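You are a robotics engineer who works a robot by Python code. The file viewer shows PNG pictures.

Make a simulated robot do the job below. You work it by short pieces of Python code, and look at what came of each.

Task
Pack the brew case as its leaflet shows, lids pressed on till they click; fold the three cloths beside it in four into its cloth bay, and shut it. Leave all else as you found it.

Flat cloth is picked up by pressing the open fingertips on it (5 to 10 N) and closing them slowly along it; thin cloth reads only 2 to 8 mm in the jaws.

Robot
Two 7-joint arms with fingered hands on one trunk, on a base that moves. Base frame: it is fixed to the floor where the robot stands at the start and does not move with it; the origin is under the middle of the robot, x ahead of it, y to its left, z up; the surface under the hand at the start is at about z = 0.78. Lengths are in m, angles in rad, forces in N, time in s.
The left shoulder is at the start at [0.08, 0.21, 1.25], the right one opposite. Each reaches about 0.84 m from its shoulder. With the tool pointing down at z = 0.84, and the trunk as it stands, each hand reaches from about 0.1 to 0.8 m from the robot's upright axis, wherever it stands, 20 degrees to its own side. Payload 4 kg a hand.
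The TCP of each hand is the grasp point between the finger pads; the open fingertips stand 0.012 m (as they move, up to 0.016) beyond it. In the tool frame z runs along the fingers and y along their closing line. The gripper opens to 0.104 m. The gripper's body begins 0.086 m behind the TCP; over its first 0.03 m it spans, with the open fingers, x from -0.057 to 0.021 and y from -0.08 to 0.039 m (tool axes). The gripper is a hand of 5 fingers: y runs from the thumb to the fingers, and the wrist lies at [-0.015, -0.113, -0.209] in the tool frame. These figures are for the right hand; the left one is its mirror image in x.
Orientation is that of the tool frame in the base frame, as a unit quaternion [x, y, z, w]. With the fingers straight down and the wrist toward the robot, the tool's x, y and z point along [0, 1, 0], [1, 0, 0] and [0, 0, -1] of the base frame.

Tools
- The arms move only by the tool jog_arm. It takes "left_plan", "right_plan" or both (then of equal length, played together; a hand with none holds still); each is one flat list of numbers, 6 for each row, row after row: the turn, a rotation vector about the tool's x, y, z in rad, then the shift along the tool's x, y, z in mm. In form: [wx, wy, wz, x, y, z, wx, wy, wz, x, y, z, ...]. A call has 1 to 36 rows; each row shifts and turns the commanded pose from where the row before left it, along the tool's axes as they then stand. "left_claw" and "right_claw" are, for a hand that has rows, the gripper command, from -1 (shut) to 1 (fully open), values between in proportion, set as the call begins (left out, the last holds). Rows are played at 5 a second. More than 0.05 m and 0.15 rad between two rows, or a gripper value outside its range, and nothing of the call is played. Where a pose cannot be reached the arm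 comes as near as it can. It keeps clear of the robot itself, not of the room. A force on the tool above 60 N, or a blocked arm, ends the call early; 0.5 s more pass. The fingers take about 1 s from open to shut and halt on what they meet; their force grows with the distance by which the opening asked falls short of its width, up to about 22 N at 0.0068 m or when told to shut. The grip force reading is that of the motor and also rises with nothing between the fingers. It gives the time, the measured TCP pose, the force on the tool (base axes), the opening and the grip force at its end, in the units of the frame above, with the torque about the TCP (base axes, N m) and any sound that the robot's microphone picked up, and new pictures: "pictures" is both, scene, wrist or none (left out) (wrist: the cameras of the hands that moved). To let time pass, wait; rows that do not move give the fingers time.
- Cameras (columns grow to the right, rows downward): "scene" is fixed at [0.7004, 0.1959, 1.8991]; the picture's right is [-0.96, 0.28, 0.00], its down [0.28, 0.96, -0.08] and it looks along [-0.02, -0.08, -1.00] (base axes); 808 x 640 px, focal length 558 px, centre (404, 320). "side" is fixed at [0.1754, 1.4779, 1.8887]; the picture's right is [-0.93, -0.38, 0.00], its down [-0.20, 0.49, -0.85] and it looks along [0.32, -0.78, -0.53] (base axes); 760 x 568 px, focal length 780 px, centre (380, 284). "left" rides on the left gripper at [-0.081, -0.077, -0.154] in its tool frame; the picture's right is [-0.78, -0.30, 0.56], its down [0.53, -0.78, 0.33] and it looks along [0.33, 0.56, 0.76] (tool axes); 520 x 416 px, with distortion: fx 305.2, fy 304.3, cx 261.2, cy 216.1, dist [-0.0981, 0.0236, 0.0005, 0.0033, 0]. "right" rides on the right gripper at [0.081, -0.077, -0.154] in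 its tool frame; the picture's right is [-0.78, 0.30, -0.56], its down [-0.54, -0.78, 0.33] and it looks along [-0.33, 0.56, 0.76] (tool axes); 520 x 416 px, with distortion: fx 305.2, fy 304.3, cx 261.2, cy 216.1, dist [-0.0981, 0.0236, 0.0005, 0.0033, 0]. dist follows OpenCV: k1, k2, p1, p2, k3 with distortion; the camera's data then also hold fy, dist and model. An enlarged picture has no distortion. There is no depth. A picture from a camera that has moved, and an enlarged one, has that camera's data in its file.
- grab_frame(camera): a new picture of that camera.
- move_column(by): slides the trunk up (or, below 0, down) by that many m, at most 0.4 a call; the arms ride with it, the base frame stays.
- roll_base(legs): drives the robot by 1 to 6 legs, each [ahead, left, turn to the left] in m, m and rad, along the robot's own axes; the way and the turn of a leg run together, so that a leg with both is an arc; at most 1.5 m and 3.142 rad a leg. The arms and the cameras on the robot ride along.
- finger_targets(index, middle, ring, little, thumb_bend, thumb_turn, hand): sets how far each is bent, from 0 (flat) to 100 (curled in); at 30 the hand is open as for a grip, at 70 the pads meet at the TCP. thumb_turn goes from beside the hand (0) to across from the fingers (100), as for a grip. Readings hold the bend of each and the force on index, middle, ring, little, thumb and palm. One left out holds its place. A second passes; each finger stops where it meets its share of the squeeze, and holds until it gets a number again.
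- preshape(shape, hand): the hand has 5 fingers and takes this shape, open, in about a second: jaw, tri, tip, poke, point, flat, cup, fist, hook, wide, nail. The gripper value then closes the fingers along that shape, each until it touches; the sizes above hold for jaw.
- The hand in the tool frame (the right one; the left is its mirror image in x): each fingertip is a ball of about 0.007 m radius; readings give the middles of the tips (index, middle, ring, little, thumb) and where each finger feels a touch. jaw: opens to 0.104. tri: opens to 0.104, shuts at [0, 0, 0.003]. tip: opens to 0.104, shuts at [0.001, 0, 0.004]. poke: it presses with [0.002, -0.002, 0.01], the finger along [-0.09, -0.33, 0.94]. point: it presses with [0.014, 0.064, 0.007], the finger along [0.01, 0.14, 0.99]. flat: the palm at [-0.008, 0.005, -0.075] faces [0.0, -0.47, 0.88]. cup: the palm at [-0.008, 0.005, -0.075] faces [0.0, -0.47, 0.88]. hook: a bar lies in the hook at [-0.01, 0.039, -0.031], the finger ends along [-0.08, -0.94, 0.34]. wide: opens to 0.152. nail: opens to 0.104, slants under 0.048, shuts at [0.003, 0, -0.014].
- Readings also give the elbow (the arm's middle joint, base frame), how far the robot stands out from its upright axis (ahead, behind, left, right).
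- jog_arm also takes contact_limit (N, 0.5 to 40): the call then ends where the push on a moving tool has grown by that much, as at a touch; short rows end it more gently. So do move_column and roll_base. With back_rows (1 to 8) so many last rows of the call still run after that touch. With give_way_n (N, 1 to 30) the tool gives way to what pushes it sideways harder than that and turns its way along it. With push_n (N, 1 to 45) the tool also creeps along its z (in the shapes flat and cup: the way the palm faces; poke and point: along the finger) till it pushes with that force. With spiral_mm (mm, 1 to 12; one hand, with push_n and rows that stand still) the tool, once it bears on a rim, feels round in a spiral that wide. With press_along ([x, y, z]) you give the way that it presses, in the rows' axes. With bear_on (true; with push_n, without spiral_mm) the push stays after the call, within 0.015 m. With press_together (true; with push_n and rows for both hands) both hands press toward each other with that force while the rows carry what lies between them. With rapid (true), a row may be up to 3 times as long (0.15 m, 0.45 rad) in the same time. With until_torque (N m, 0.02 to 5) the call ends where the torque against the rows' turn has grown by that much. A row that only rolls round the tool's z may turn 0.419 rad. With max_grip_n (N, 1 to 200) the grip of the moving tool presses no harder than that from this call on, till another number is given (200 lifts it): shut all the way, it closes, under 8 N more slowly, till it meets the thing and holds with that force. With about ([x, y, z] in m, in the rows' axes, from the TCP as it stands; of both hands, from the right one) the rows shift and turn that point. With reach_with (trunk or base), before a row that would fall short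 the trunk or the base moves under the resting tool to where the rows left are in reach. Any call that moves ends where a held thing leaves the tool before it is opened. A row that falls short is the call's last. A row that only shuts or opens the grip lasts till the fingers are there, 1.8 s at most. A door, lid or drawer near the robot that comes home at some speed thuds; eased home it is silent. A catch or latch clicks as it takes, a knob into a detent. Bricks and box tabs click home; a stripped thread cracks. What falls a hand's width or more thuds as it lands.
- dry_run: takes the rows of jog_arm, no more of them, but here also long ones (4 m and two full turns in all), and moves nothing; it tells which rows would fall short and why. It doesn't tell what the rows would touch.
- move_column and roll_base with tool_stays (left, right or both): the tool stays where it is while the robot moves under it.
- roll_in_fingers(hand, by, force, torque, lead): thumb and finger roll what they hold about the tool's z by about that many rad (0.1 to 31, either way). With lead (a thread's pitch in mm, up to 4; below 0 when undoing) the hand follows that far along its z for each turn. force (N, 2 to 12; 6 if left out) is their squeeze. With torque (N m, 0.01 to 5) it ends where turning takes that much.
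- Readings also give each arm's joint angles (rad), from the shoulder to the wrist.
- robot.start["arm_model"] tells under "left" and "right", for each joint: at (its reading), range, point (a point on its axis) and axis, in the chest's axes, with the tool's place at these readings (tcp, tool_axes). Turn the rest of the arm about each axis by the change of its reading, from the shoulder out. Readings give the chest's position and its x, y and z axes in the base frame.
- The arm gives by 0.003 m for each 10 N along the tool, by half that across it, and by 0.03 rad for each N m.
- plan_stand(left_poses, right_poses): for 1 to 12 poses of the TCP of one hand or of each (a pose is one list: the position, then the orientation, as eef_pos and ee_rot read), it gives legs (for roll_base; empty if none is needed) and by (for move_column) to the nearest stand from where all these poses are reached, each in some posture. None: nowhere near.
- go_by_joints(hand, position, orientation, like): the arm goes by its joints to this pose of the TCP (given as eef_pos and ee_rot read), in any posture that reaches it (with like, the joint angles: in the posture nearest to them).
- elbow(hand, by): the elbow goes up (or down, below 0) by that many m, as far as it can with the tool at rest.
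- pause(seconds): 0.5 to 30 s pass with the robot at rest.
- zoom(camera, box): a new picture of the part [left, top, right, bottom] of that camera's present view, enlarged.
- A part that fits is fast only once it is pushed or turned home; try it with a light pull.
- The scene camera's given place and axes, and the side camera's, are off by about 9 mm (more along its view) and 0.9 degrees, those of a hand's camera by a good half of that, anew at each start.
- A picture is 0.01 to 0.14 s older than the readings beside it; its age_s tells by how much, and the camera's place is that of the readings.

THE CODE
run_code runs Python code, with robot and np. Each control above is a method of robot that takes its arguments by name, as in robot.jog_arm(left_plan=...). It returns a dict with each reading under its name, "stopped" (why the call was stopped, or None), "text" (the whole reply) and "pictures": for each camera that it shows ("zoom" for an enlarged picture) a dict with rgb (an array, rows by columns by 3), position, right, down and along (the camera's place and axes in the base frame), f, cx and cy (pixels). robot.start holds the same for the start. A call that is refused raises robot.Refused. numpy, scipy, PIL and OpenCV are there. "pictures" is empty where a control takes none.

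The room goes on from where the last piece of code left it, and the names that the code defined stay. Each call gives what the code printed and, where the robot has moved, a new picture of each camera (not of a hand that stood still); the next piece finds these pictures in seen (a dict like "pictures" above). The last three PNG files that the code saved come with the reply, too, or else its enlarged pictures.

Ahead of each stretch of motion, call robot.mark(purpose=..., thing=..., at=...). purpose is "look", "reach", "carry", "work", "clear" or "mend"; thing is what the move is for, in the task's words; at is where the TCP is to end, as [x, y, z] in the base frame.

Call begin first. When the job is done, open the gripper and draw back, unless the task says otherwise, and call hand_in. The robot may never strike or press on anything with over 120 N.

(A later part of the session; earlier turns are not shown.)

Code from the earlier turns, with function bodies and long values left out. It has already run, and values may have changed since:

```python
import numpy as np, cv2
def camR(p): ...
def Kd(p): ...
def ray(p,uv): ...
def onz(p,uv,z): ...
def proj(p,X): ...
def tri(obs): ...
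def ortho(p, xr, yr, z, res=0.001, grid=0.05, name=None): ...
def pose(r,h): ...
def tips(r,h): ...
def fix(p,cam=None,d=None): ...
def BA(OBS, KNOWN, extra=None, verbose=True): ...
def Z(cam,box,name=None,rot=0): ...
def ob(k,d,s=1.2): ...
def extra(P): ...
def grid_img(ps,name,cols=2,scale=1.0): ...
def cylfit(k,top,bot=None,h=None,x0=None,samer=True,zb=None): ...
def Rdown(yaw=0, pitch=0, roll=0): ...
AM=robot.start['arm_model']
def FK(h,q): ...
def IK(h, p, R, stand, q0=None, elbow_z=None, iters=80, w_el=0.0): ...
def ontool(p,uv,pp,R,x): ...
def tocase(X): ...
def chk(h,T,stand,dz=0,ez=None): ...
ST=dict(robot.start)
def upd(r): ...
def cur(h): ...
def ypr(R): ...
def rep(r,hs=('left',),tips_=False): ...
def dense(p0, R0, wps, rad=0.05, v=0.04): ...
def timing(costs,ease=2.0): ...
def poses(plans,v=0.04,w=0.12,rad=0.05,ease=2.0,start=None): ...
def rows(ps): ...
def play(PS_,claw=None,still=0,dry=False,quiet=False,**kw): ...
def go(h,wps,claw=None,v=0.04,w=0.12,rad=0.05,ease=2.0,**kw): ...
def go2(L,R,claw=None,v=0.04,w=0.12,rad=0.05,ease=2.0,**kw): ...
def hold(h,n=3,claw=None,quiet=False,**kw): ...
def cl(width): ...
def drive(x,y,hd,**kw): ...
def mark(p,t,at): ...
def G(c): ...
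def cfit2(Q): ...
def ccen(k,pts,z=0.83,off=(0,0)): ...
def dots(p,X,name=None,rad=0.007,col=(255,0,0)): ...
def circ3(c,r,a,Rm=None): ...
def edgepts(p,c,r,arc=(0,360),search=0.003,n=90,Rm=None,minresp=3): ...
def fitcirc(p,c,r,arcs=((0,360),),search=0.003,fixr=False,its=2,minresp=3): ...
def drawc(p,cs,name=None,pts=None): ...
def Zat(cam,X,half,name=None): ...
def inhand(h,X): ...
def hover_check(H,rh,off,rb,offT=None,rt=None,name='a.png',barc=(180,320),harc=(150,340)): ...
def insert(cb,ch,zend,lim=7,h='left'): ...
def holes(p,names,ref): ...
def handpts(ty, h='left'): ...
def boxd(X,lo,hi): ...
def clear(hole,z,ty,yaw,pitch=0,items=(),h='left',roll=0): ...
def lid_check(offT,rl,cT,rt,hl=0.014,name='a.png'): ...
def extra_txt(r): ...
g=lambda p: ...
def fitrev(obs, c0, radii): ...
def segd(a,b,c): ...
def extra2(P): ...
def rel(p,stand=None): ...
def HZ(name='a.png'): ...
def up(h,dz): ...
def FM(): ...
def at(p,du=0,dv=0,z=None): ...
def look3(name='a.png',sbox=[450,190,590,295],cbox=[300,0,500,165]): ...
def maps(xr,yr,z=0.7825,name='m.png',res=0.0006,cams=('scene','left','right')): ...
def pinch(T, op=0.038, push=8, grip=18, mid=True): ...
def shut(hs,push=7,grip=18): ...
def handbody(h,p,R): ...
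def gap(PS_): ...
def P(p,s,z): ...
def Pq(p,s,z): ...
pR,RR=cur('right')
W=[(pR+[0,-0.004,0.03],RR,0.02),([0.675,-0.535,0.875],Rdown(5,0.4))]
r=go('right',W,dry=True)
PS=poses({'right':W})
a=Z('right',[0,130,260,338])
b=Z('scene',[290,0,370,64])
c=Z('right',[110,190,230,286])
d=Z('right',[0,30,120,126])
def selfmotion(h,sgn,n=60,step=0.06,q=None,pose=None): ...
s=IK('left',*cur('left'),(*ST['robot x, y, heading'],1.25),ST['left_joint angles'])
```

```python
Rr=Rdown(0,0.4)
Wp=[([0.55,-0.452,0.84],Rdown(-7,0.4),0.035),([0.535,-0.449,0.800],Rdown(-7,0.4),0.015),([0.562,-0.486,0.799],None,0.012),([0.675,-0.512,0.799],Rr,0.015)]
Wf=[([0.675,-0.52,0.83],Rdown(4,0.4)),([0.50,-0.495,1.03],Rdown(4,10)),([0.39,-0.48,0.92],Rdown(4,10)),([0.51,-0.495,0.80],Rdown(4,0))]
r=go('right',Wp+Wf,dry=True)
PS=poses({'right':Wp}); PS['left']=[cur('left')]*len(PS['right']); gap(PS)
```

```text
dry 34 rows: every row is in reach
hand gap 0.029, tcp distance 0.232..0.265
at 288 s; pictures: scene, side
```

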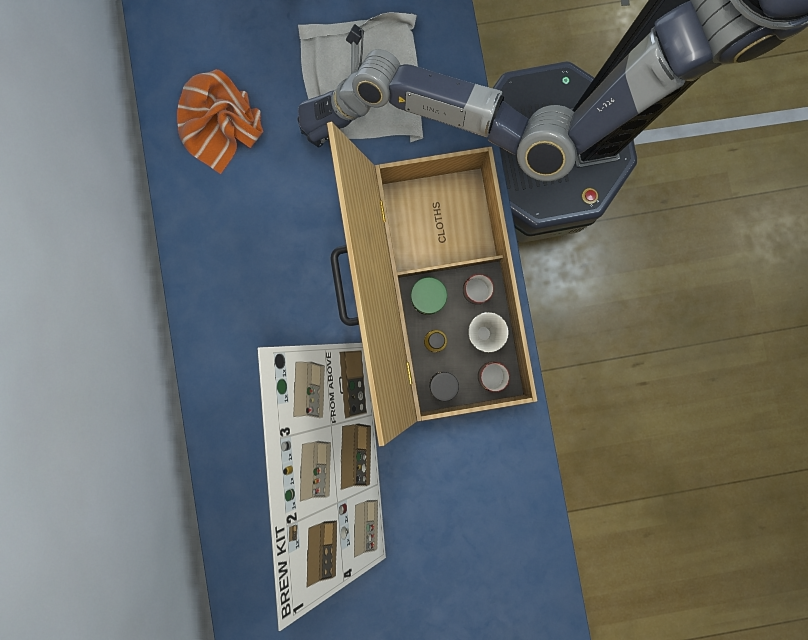

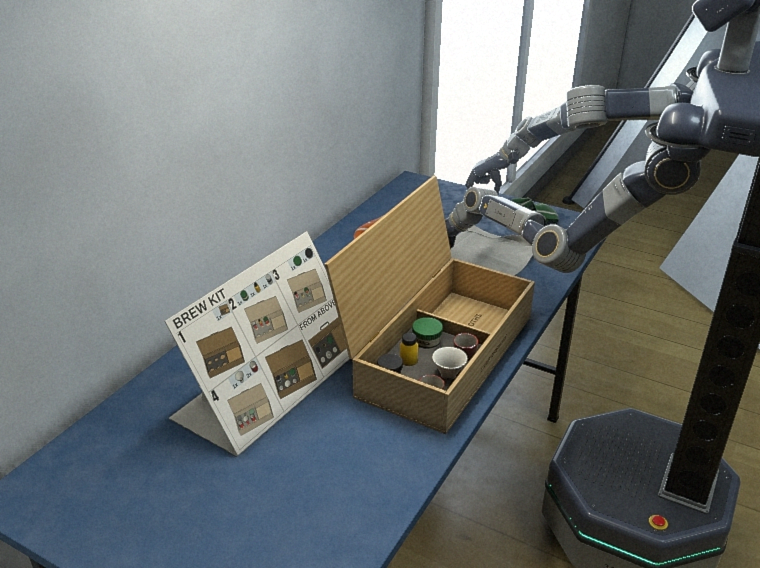

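```python
Wp=[([0.56,-0.452,0.85],Rdown(5,0.4),0.035),([0.545,-0.447,0.801],Rdown(5,0.4),0.015,0.01),([0.562,-0.487,0.799],None,0.010,0.015),([0.672,-0.512,0.799],Rdown(2,0.4),0.014,0.01),([0.678,-0.524,0.825],Rdown(2,0.4),0.015)]
PS=poses({'right':Wp}); P2=dict(PS); P2['left']=[cur('left')]*len(PS['right']); gap(P2)
mark('mend','white cloth: smooth out the doubled edge',Wp[-1][0])
play(PS); print(ST['right_joint angles'])
maps((0.42,0.82),(-0.62,-0.18),res=0.0008,cams=('scene','right'))
```

```text
hand gap 0.036, tcp distance 0.233..0.265
t=293.4 right [ 0.6785 -0.5238  0.8245] ypr [ 2.1  0.7 -0.1] F [-0.1  0.2 -3.1] w 0.0361 g 0.0 ff [0.0, 0.1, 0.0, 0.0, 0.1, 0.0] el [0.391, -0.359, 1.202]
[-0.562, 1.379, 2.136, 1.157, -0.799, -0.641, -1.374]
at 293 s; pictures: scene, right, side, m.png
```

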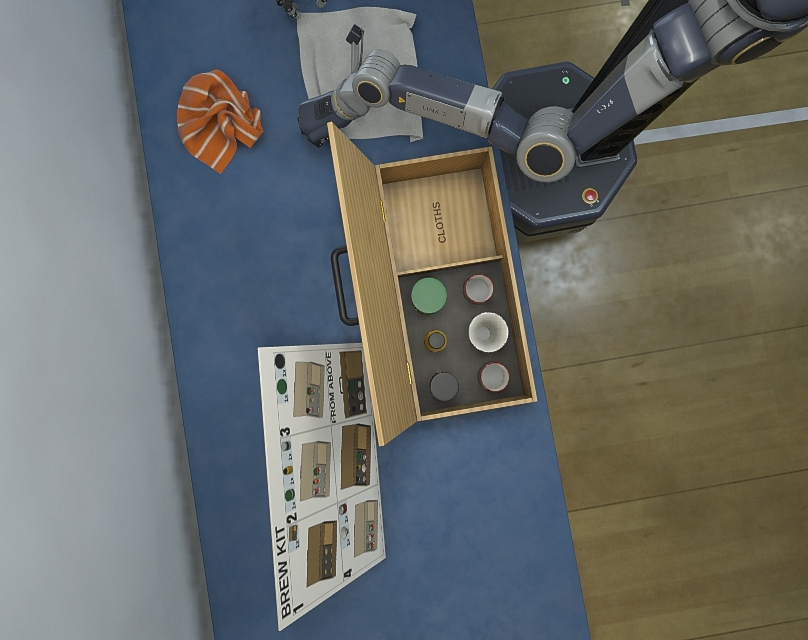

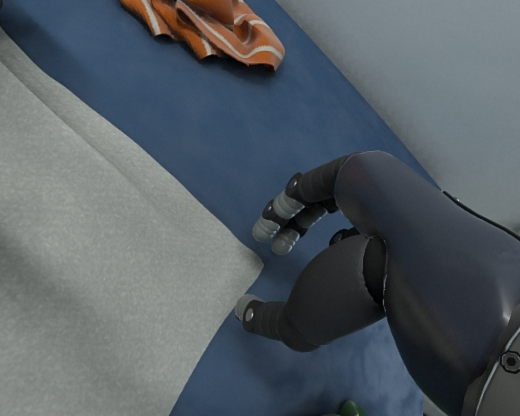

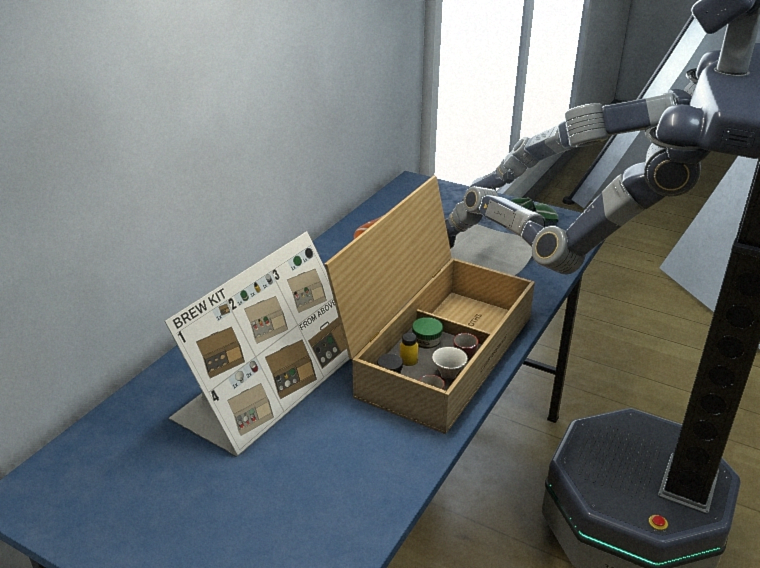

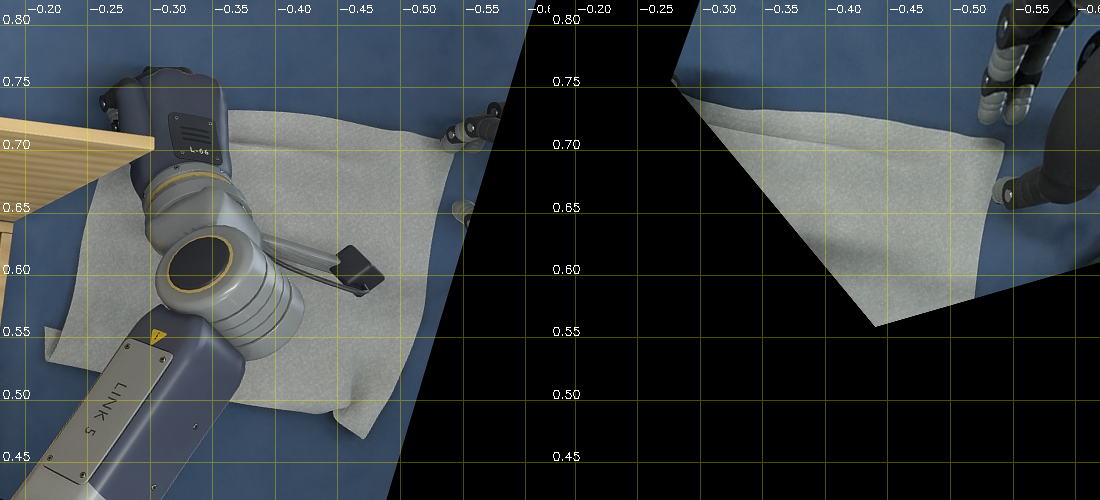

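```python
mark('reach','white cloth: far right corner',[0.676,-0.517,0.794])
Rr=Rdown(-4,0.4)
go('right',[([0.676,-0.517,0.797],Rr,0.015)],claw=cl(0.038),quiet=True,ease=1.0)
r=hold('right',6,push_n=8.5); 
r=hold('right',3,claw=cl(0.017),push_n=8.5,quiet=True)
r=hold('right',3,claw=-1,push_n=6,max_grip_n=18)
a,b=HZ()
```

```text
* left_mean force [-0.53, -0.12, -2.72]
  * right_mean force [-0.57, 0.65, 7.06]
t=296.1 right [ 0.6759 -0.5165  0.7926] ypr [-3.9  0.2  0. ] F [-1.2  0.8 10.5] w 0.0354 g 0.0 ff [0.1, 0.1, 0.0, 0.0, 0.1, 0.1] el [0.386, -0.358, 1.183]
  * left_mean force [-2.19, 0.82, -1.46]
  * right_mean force [-0.63, 0.73, 5.94]
t=298.7 right [ 0.6765 -0.5172  0.7911] ypr [-3.9  0.6  0.1] F [-0.1 -0.1  6.5] w 0.0048 g 17.8 ff [0.1, 0.1, 0.1, 0.0, 0.1, 0.0] el [0.385, -0.358, 1.181]
at 299 s; pictures: scene, right, side, a.png
```

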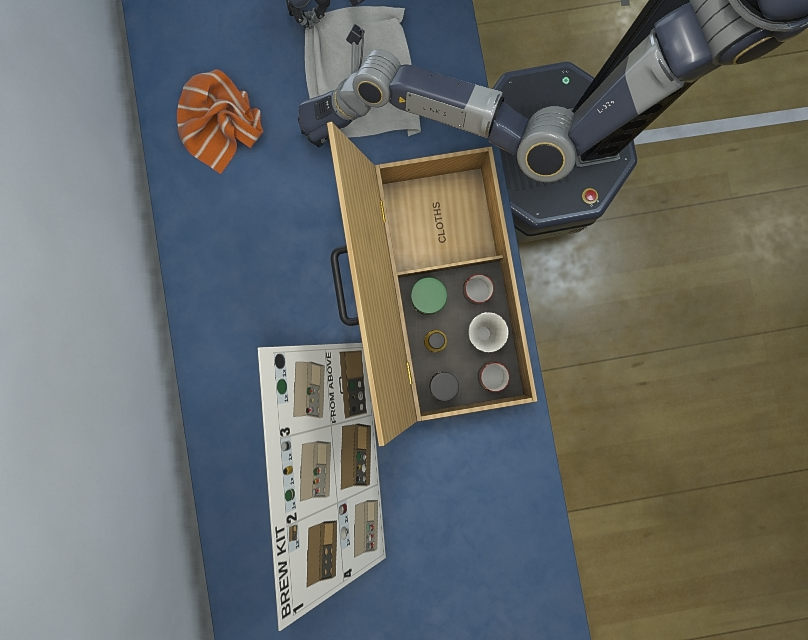

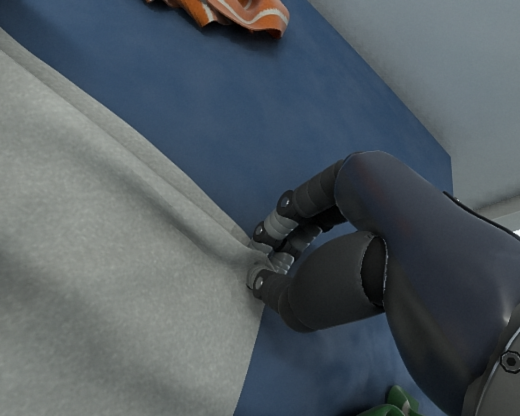

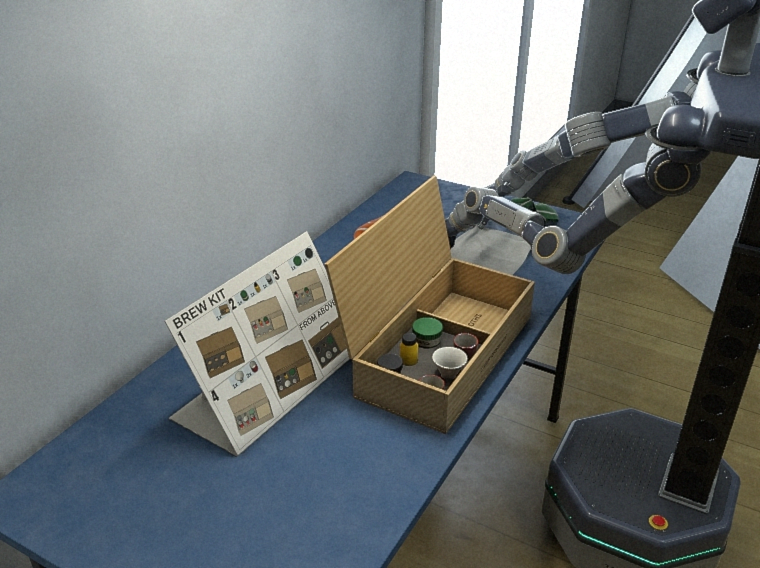

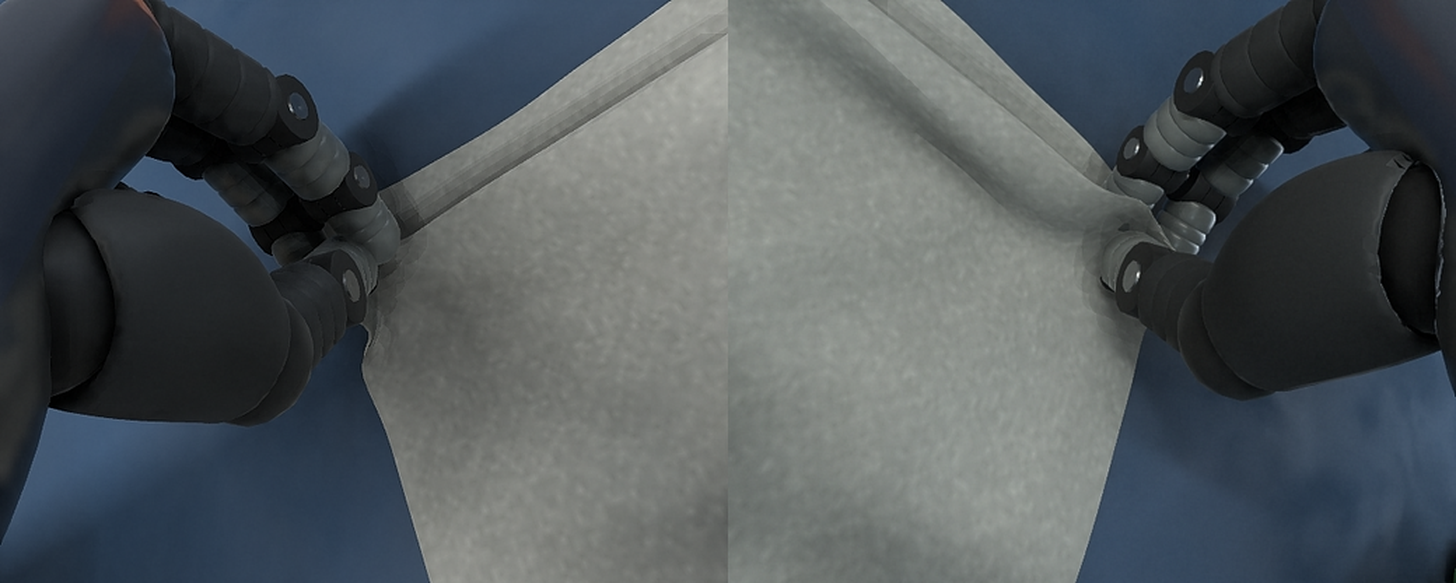

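```python
fw=np.array([np.cos(np.radians(-7)),np.sin(np.radians(-7)),0]); lf=np.array([-fw[1],fw[0],0])
def pair(c,s,z,sep,yl=-13,yr=-1,pit=0,v=None,f=None,l=None):
    f=fw if f is None else f; l=lf if l is None else l
    m=np.array([c[0],c[1],0.])+f*s; m[2]=z
    return (m+l*sep/2,Rdown(yl,pit),v),(m-l*sep/2,Rdown(yr,pit),v)
C0=np.array([0.60,-0.388]); sep=0.236
pL,RL=cur('left'); pR,RR=cur('right')
a,b=pair(C0,0.0,1.032,sep,pit=8,v=0.03)
Lw=[(pL+[-0.006,0,0.05],RL,0.02),(a[0]+fw*0.02+[0,0,-0.04],None,0.03),a]; Rw=[(pR+[-0.004,0,0.058],RR,0.02),(b[0]+fw*0.02+[0,0,-0.04],None,0.03),b]
Lw[1]=(Lw[1][0],Rdown(-13,6),0.03); Rw[1]=(Rw[1][0],Rdown(-1,6),0.03)
PS=poses({'left':Lw,'right':Rw}); gap(PS); r=play(PS,dry=True)
if 'every row' in r['text']:
    mark('work','white cloth: first fold',a[0]); play(PS); print(ST['right_joint angles'])
    a,b=look3('a.png',sbox=[440,140,600,280],cbox=[290,0,490,160])
```

```text
hand gap 0.027, tcp distance 0.236..0.237
dry 12 rows: every row is in reach
t=303.6 left [ 0.6142 -0.2705  1.0313] ypr [-13.    8.1  -0.1] F [ 1.  -1.9 -2.2] w 0.0022 g 18.1 ff [0.0, 0.1, 0.0, 0.0, 0.1, 0.0] el [0.37, -0.022, 1.028]
t=303.6 right [ 0.5861 -0.5046  1.0273] ypr [-1.2  7.5 -0. ] F [ 1.   1.5 -1.1] w 0.0 g 18.6 ff [0.0, 0.0, 0.1, 0.0, 0.1, 0.0] el [0.277, -0.338, 1.045]
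   off target right [ 0.5  0.5 -4.7]
[-0.88, 0.85, 1.084, 1.913, -0.429, -1.531, -0.593]
at 304 s; pictures: scene, right, left, side, a.png
```

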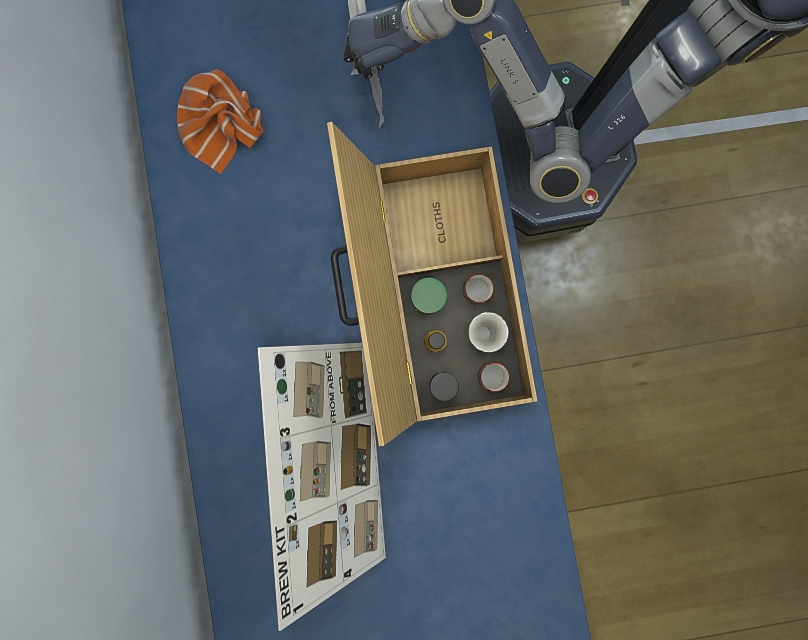

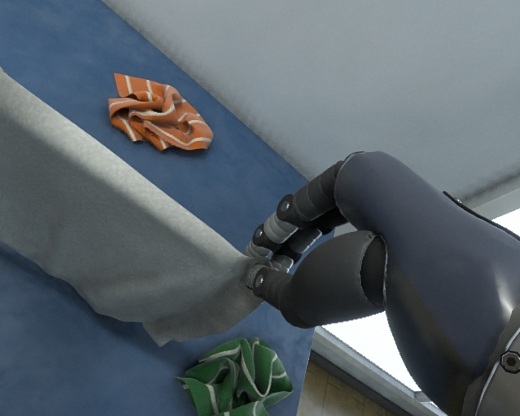

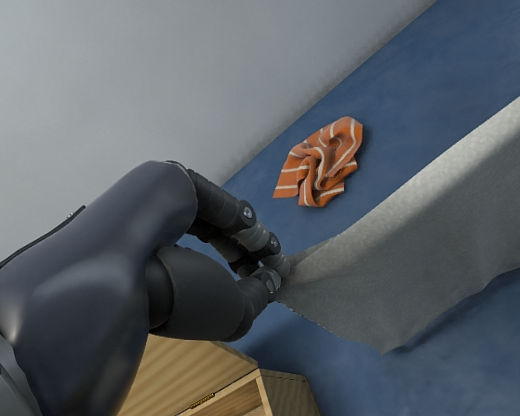

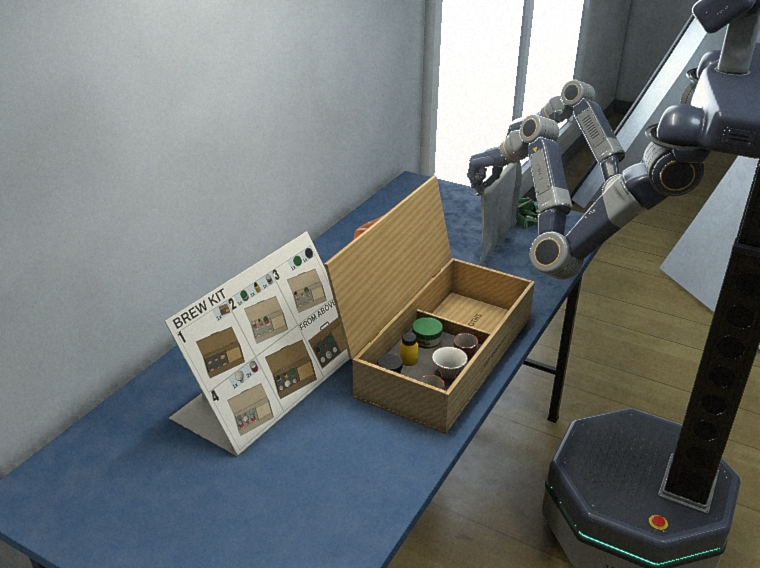

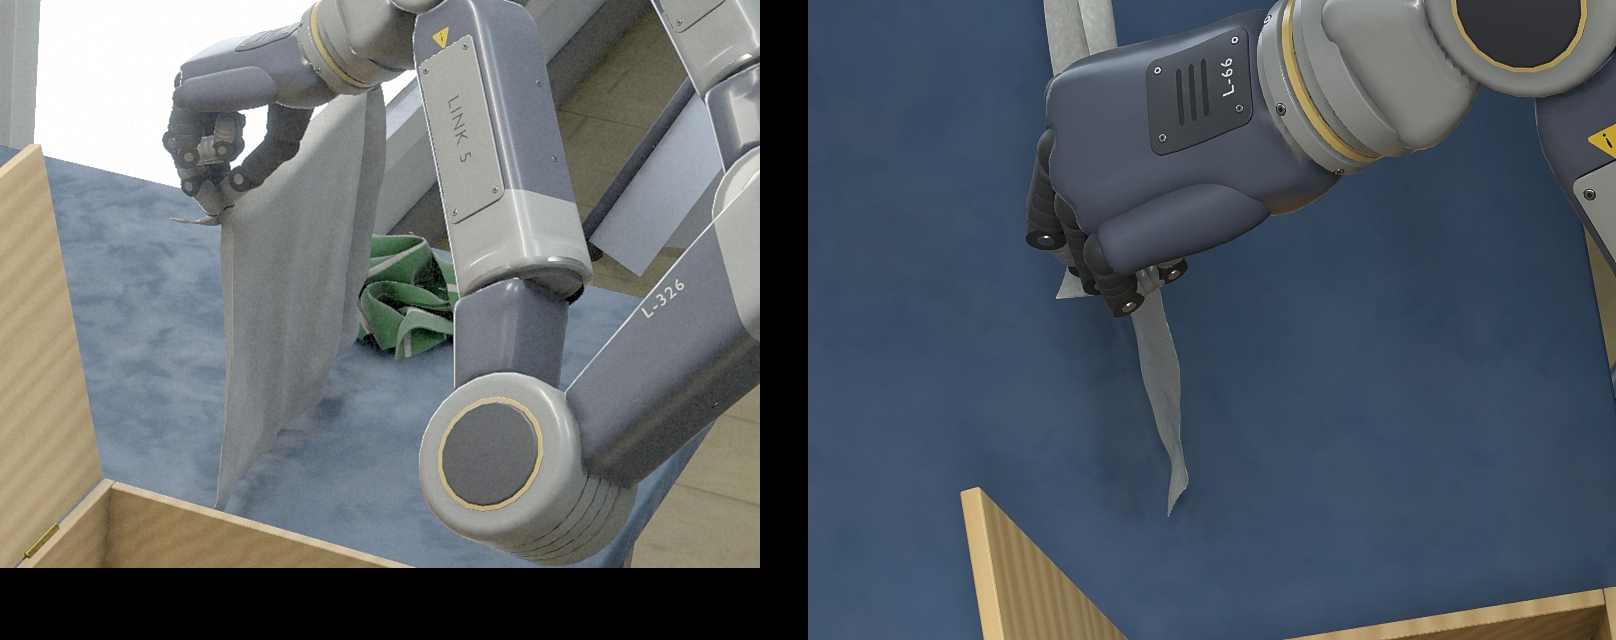

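```python
print(tri([(fix(a),(218,508)),(fix(b),(1169-808,516))]))
c=Z('right',[40,220,300,416]); d=Z('left',[270,200,520,400]); grid_img([c,d],'a.png',scale=1.4)
print(c['rgb'].shape,d['rgb'].shape)
```

```text
(array([ 0.6062, -0.2488,  0.8203]), [14.368412759295088, 19.063491022459484])
(417, 520, 3) (417, 520, 3)
at 306 s; pictures: a.png
```

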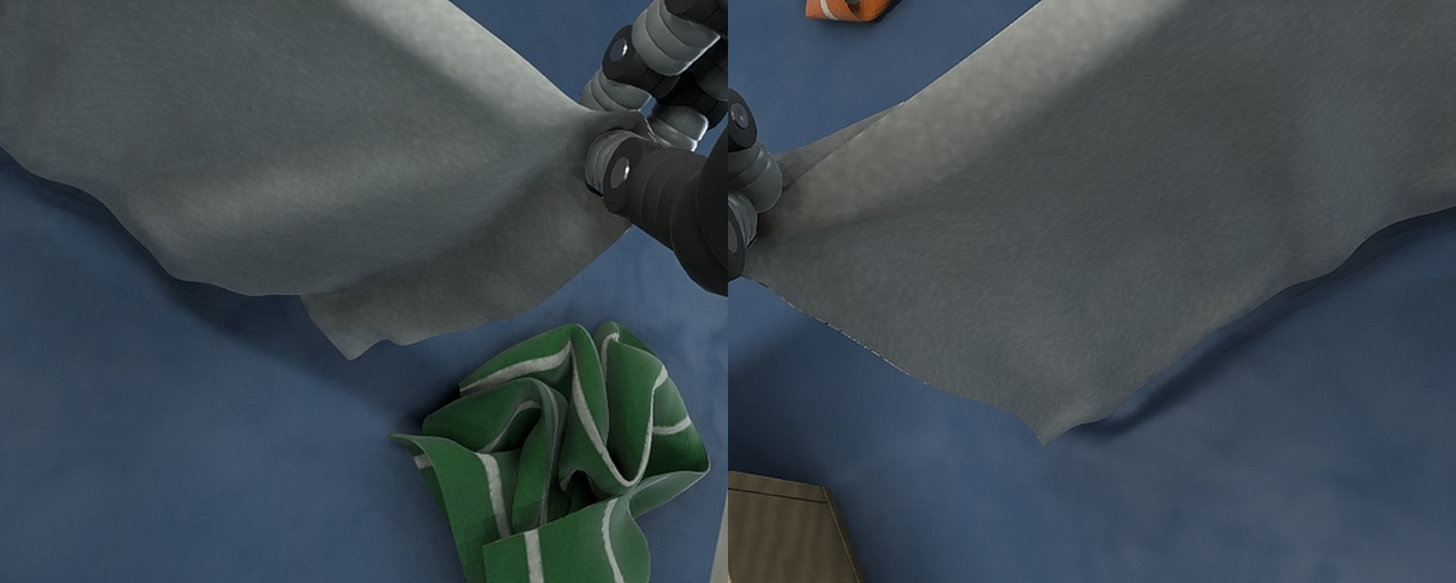

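```python
print(tri([(fix(d),(225,316)),(fix(b),(1169-808,516))]))
print(tri([(fix(d),(225,316)),(fix(a),(218,508))]))
for z in (0.783,0.80,0.82): print(z,onz(fix(d),(225,316),z),onz(fix(b),(361,516),z),onz(fix(c),(250,256),z),onz(fix(c),(215,210),z),onz(fix(c),(125,197),z))
```

```text
(array([ 0.6092, -0.2546,  0.7906]), [7.506316984354301, 7.6123267702752315])
(array([ 0.599 , -0.2581,  0.8185]), [0.7645329539917143, 0.5327018673660154])
0.783 [ 0.6077 -0.2515  0.783 ] [ 0.6119 -0.2598  0.783 ] [ 0.575  -0.5281  0.783 ] [ 0.5919 -0.4955  0.783 ] [ 0.5793 -0.4447  0.783 ]
0.8 [ 0.6034 -0.2546  0.8   ] [ 0.6132 -0.2529  0.8   ] [ 0.5712 -0.5234  0.8   ] [ 0.5873 -0.4922  0.8   ] [ 0.5753 -0.4436  0.8   ]
0.82 [ 0.5982 -0.2584  0.82  ] [ 0.6148 -0.2447  0.82  ] [ 0.5667 -0.5179  0.82  ] [ 0.582  -0.4884  0.82  ] [ 0.5706 -0.4424  0.82  ]
at 306 s; pictures: none, as the robot has not moved
```

```python
prof=[(-0.03,1.016,8),(-0.06,1.000,7),(-0.185,0.877,3),(-0.198,0.868,2)]
W=[pair(C0,s,z,sep,pit=p,v=0.022) for s,z,p in prof]
Lw=[w[0] for w in W]; Rw=[w[1] for w in W]
PS=poses({'left':Lw,'right':Rw},rad=0.02); gap(PS); r=play(PS,dry=True)
if 'every row' in r['text']:
    mark('work','white cloth: first fold',Lw[-1][0]); play(PS); print(ST['right_joint angles'])
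    maps((0.34,0.68),(-0.60,-0.18),res=0.0008)
```

```text
hand gap 0.035, tcp distance 0.236..0.236
dry 14 rows: every row is in reach
t=309.2 left [ 0.4172 -0.2458  0.8689] ypr [-13.2   1.8   0. ] F [ 2.5 -0.6 -0.2] w 0.0022 g 18.2 ff [0.1, 0.0, 0.0, 0.0, 0.1, 0.1] el [0.0201, -0.136, 0.999]
t=309.2 right [ 0.3892 -0.481   0.8675] ypr [-1.   2.  -0.1] F [ 1.3  0.7 -0.3] w 0.0 g 18.3 ff [0.0, 0.1, 0.0, 0.1, 0.0, 0.0] el [0.082, -0.258, 1.084]
[-1.827, 0.935, 2.402, 2.248, -0.003, -1.065, -1.031]
at 309 s; pictures: scene, right, left, side, m.png
```

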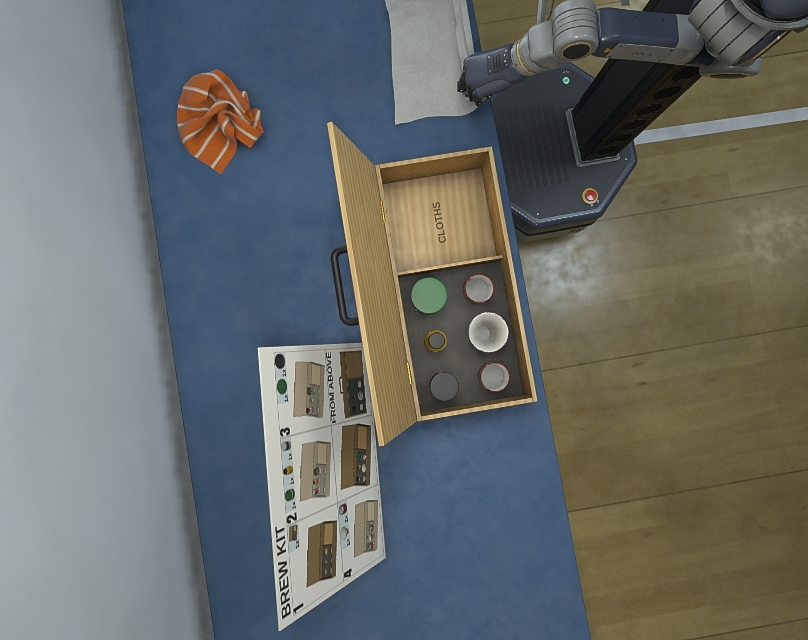

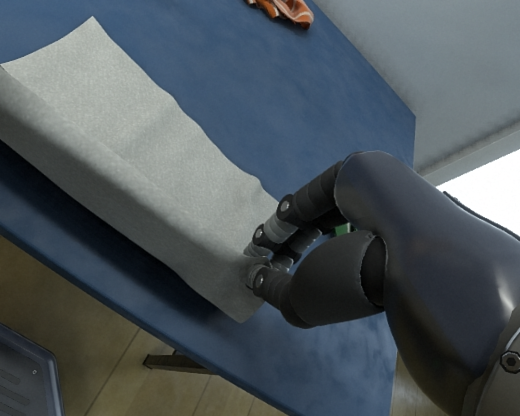

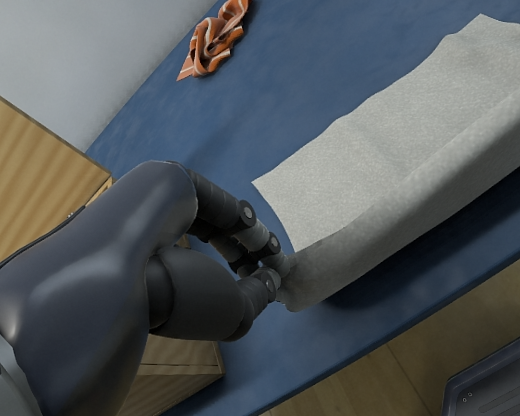

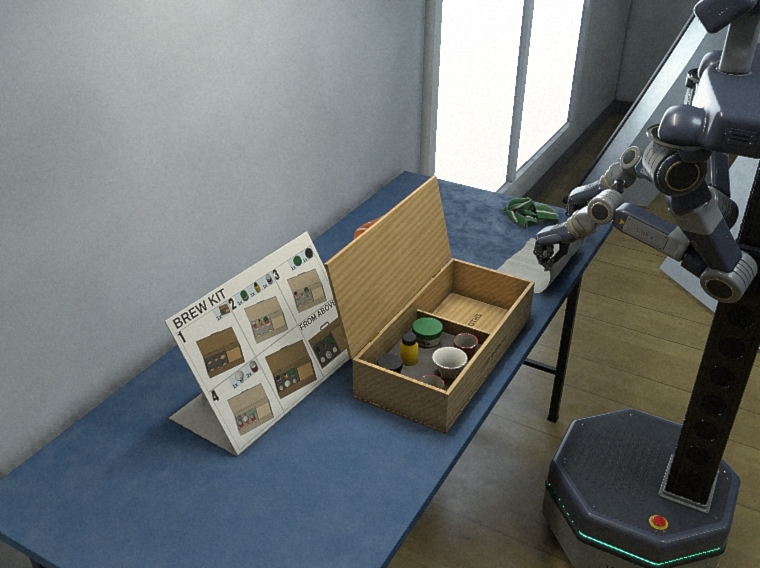

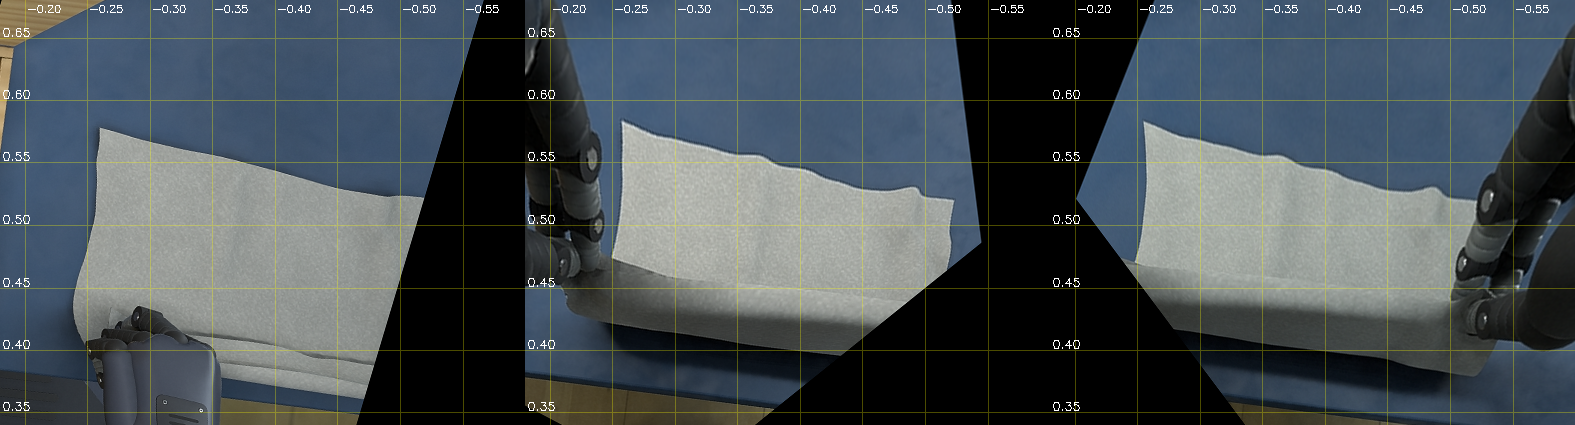

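```python
def arc(fold,d,R,angs=(80,55,30,7),rad=0.085,z0=0.785,v=0.018):
    d=np.array([d[0],d[1],0.]); d/=np.linalg.norm(d)
    return [(np.array([fold[0],fold[1],z0])+d*(0.003+rad*np.cos(np.radians(a)))+[0,0,0.008+rad*np.sin(np.radians(a))],R,v) for a in angs]
Lw=arc((0.433,-0.262),fw,Rdown(-15,0)); Rw=arc((0.384,-0.491),fw,Rdown(-3,0.4))
PS=poses({'left':Lw,'right':Rw},rad=0.02); gap(PS); r=play(PS,dry=True)
if 'every row' in r['text']:
    mark('work','white cloth: first fold',Lw[-1][0]); play(PS); print(ST['right_joint angles'])
    maps((0.34,0.68),(-0.60,-0.18),res=0.0008)
```

```text
hand gap 0.033, tcp distance 0.234..0.237
dry 10 rows: every row is in reach
t=311.8 left [ 0.5199 -0.2725  0.8031] ypr [-14.7  -0.    0.2] F [-2.3  1.7  0.4] w 0.0022 g 18.3 ff [0.0, 0.0, 0.0, 0.1, 0.1, 0.0] el [0.163, -0.074, 0.95]
t=311.8 right [ 0.4713 -0.5018  0.8036] ypr [-3.   0.6  0.1] F [-1.3  1.  -1.5] w 0.0 g 17.9 ff [0.0, 0.0, 0.1, 0.0, 0.0, 0.0] el [0.17, -0.277, 1.055]
[-1.442, 0.829, 2.157, 1.866, -0.106, -0.97, -1.04]
at 312 s; pictures: scene, right, left, side, m.png
```

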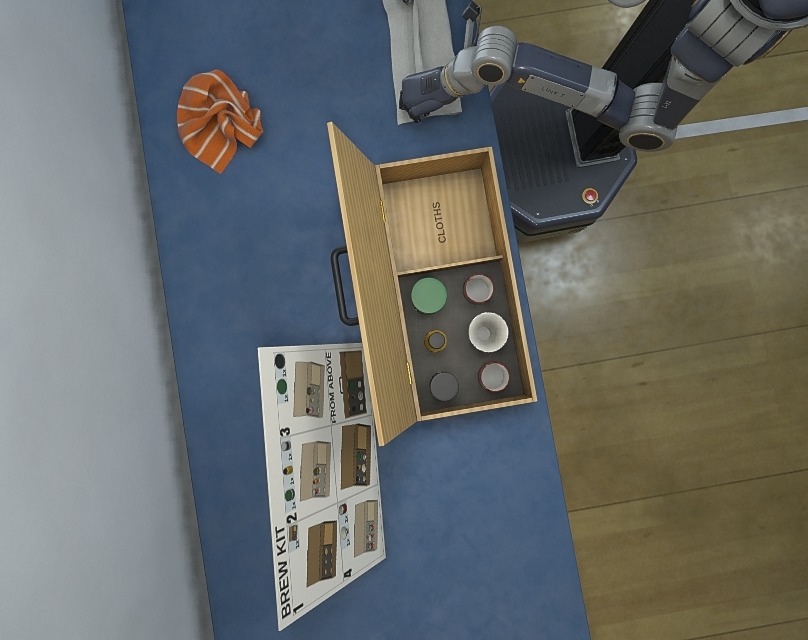

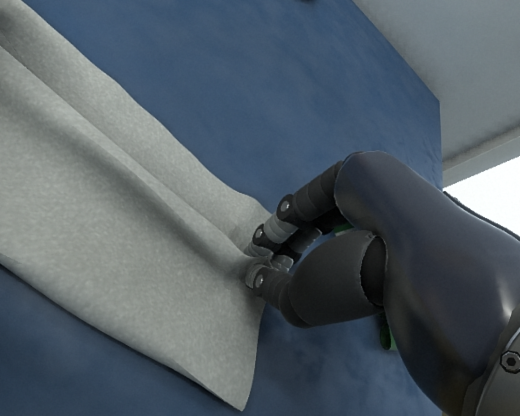

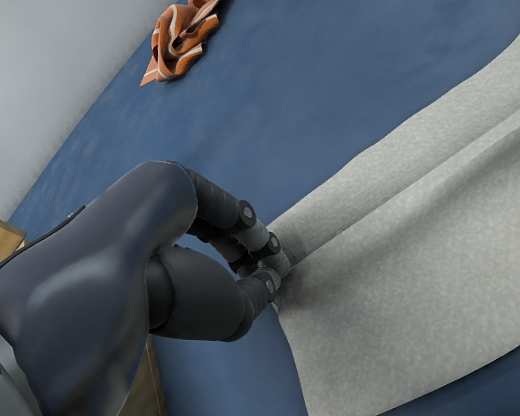

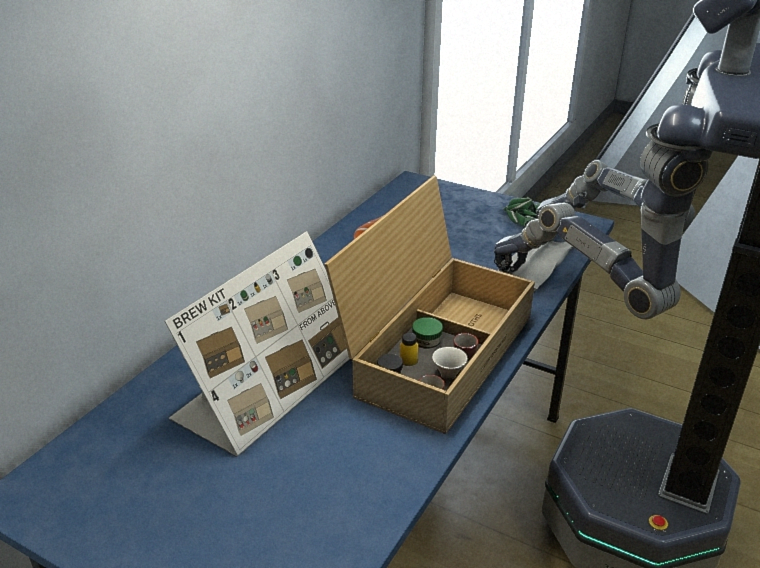

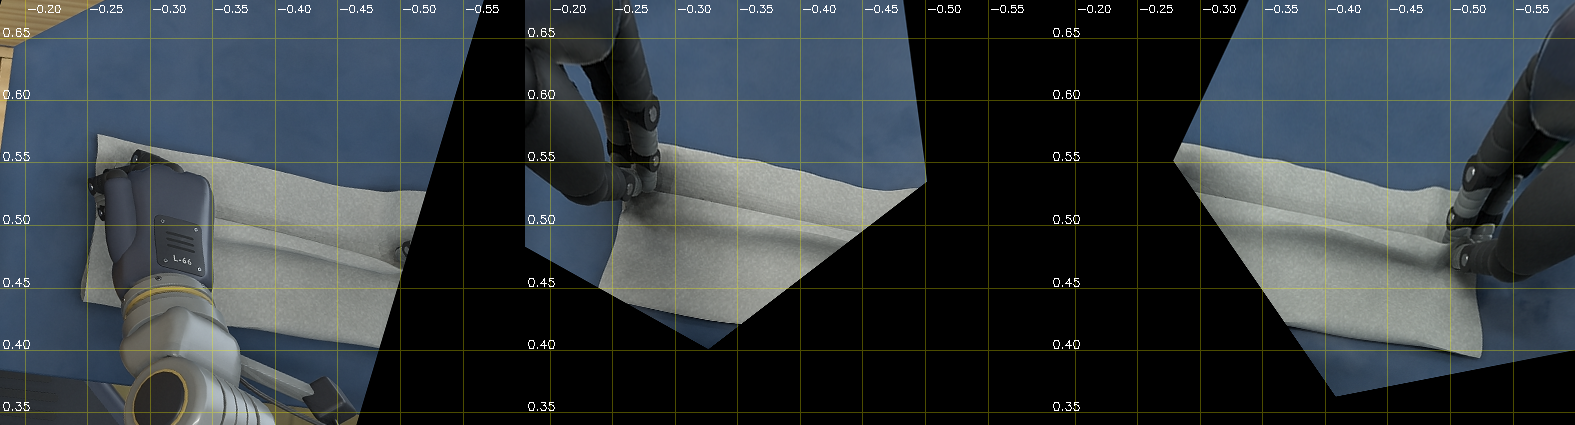

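```python
a,b=look3('a.png',sbox=[485,225,585,300],cbox=[365,0,485,96])
c,d=HZ('b.png')
```

```text
at 312 s; pictures: a.png, b.png
```

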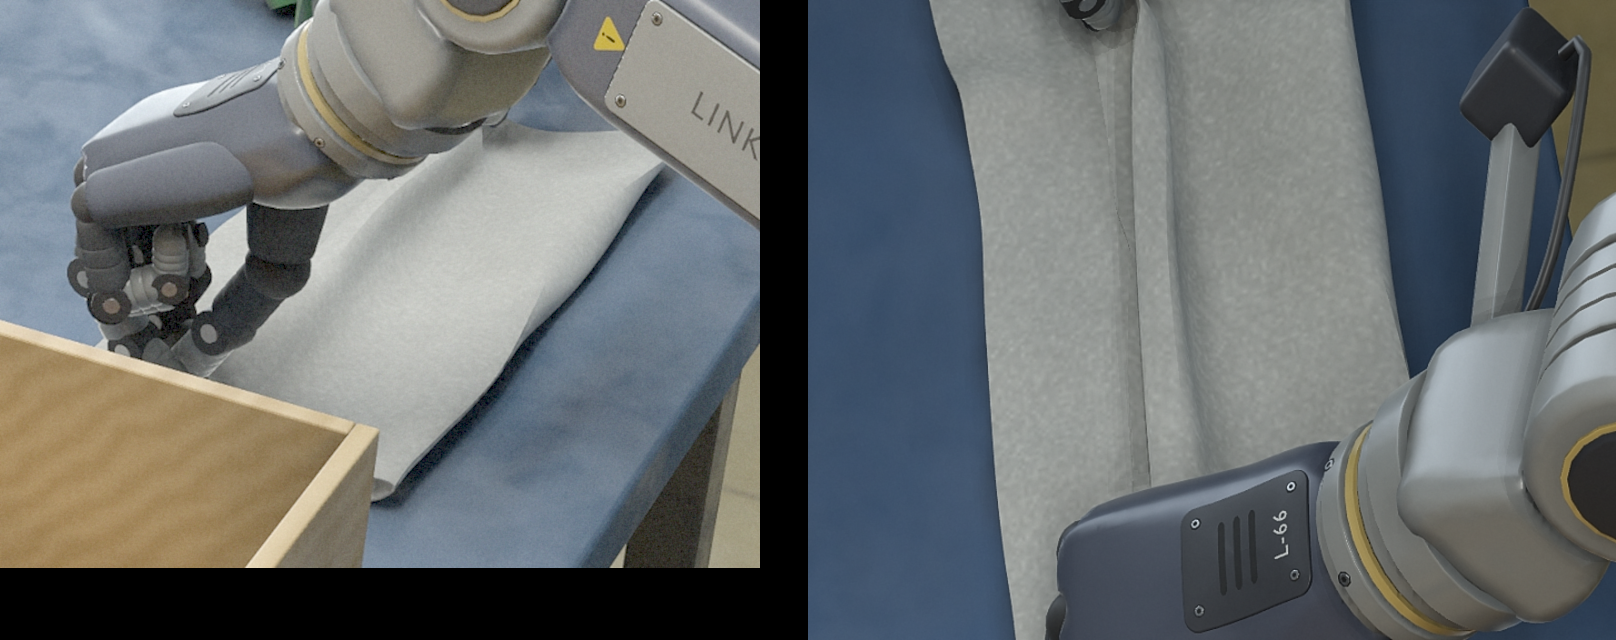

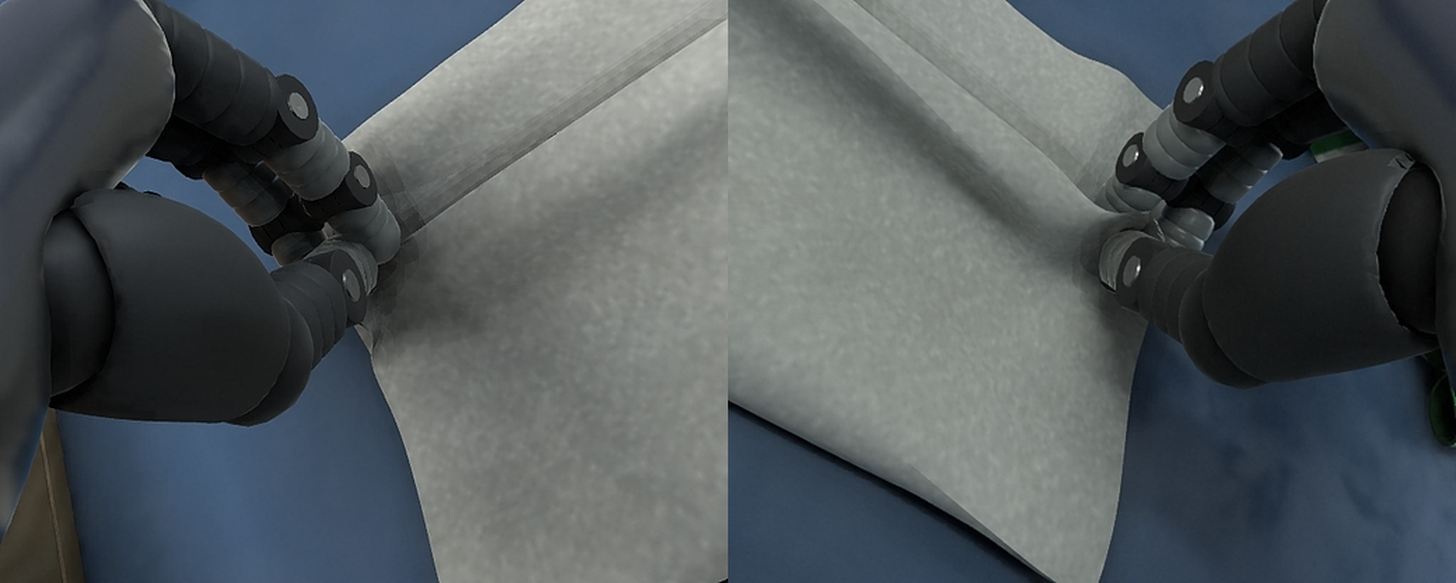

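```python
pL,RL=cur('left'); pR,RR=cur('right')
u=(pL-pR); u[2]=0; u/=np.linalg.norm(u)
Lw=[(pL+u*0.003+[0,0,0.022],Rdown(-15,18),0.012)]; Rw=[(pR-u*0.004+[0,0,0.022],Rdown(-3,18),0.012)]
PS=poses({'left':Lw,'right':Rw},rad=0.02); gap(PS); r=play(PS,dry=True)
if 'every row' in r['text']:
    mark('work','white cloth: first fold',Lw[-1][0]); play(PS); print(ST['right_joint angles'])
    a,b=look3('a.png',sbox=[485,225,585,300],cbox=[365,0,485,96])
```

```text
hand gap 0.033, tcp distance 0.234..0.241
dry 5 rows: every row is in reach
t=313.3 left [ 0.5205 -0.2702  0.8254] ypr [-15.2  18.2  -0.4] F [ 0.4 -2.  -3.4] w 0.0022 g 18.2 ff [0.0, 0.0, 0.0, 0.0, 0.0, 0.0] el [0.066, -0.133, 0.975]
t=313.3 right [ 0.4709 -0.506   0.8257] ypr [-3.  18.1 -0. ] F [-0.4  4.9 -2.8] w 0.0 g 18.6 ff [0.0, 0.0, 0.0, 0.0, 0.1, 0.1] el [0.129, -0.272, 1.058]
[-1.635, 0.827, 2.431, 1.932, 0.483, -0.843, -1.412]
at 313 s; pictures: scene, right, left, side, a.png
```

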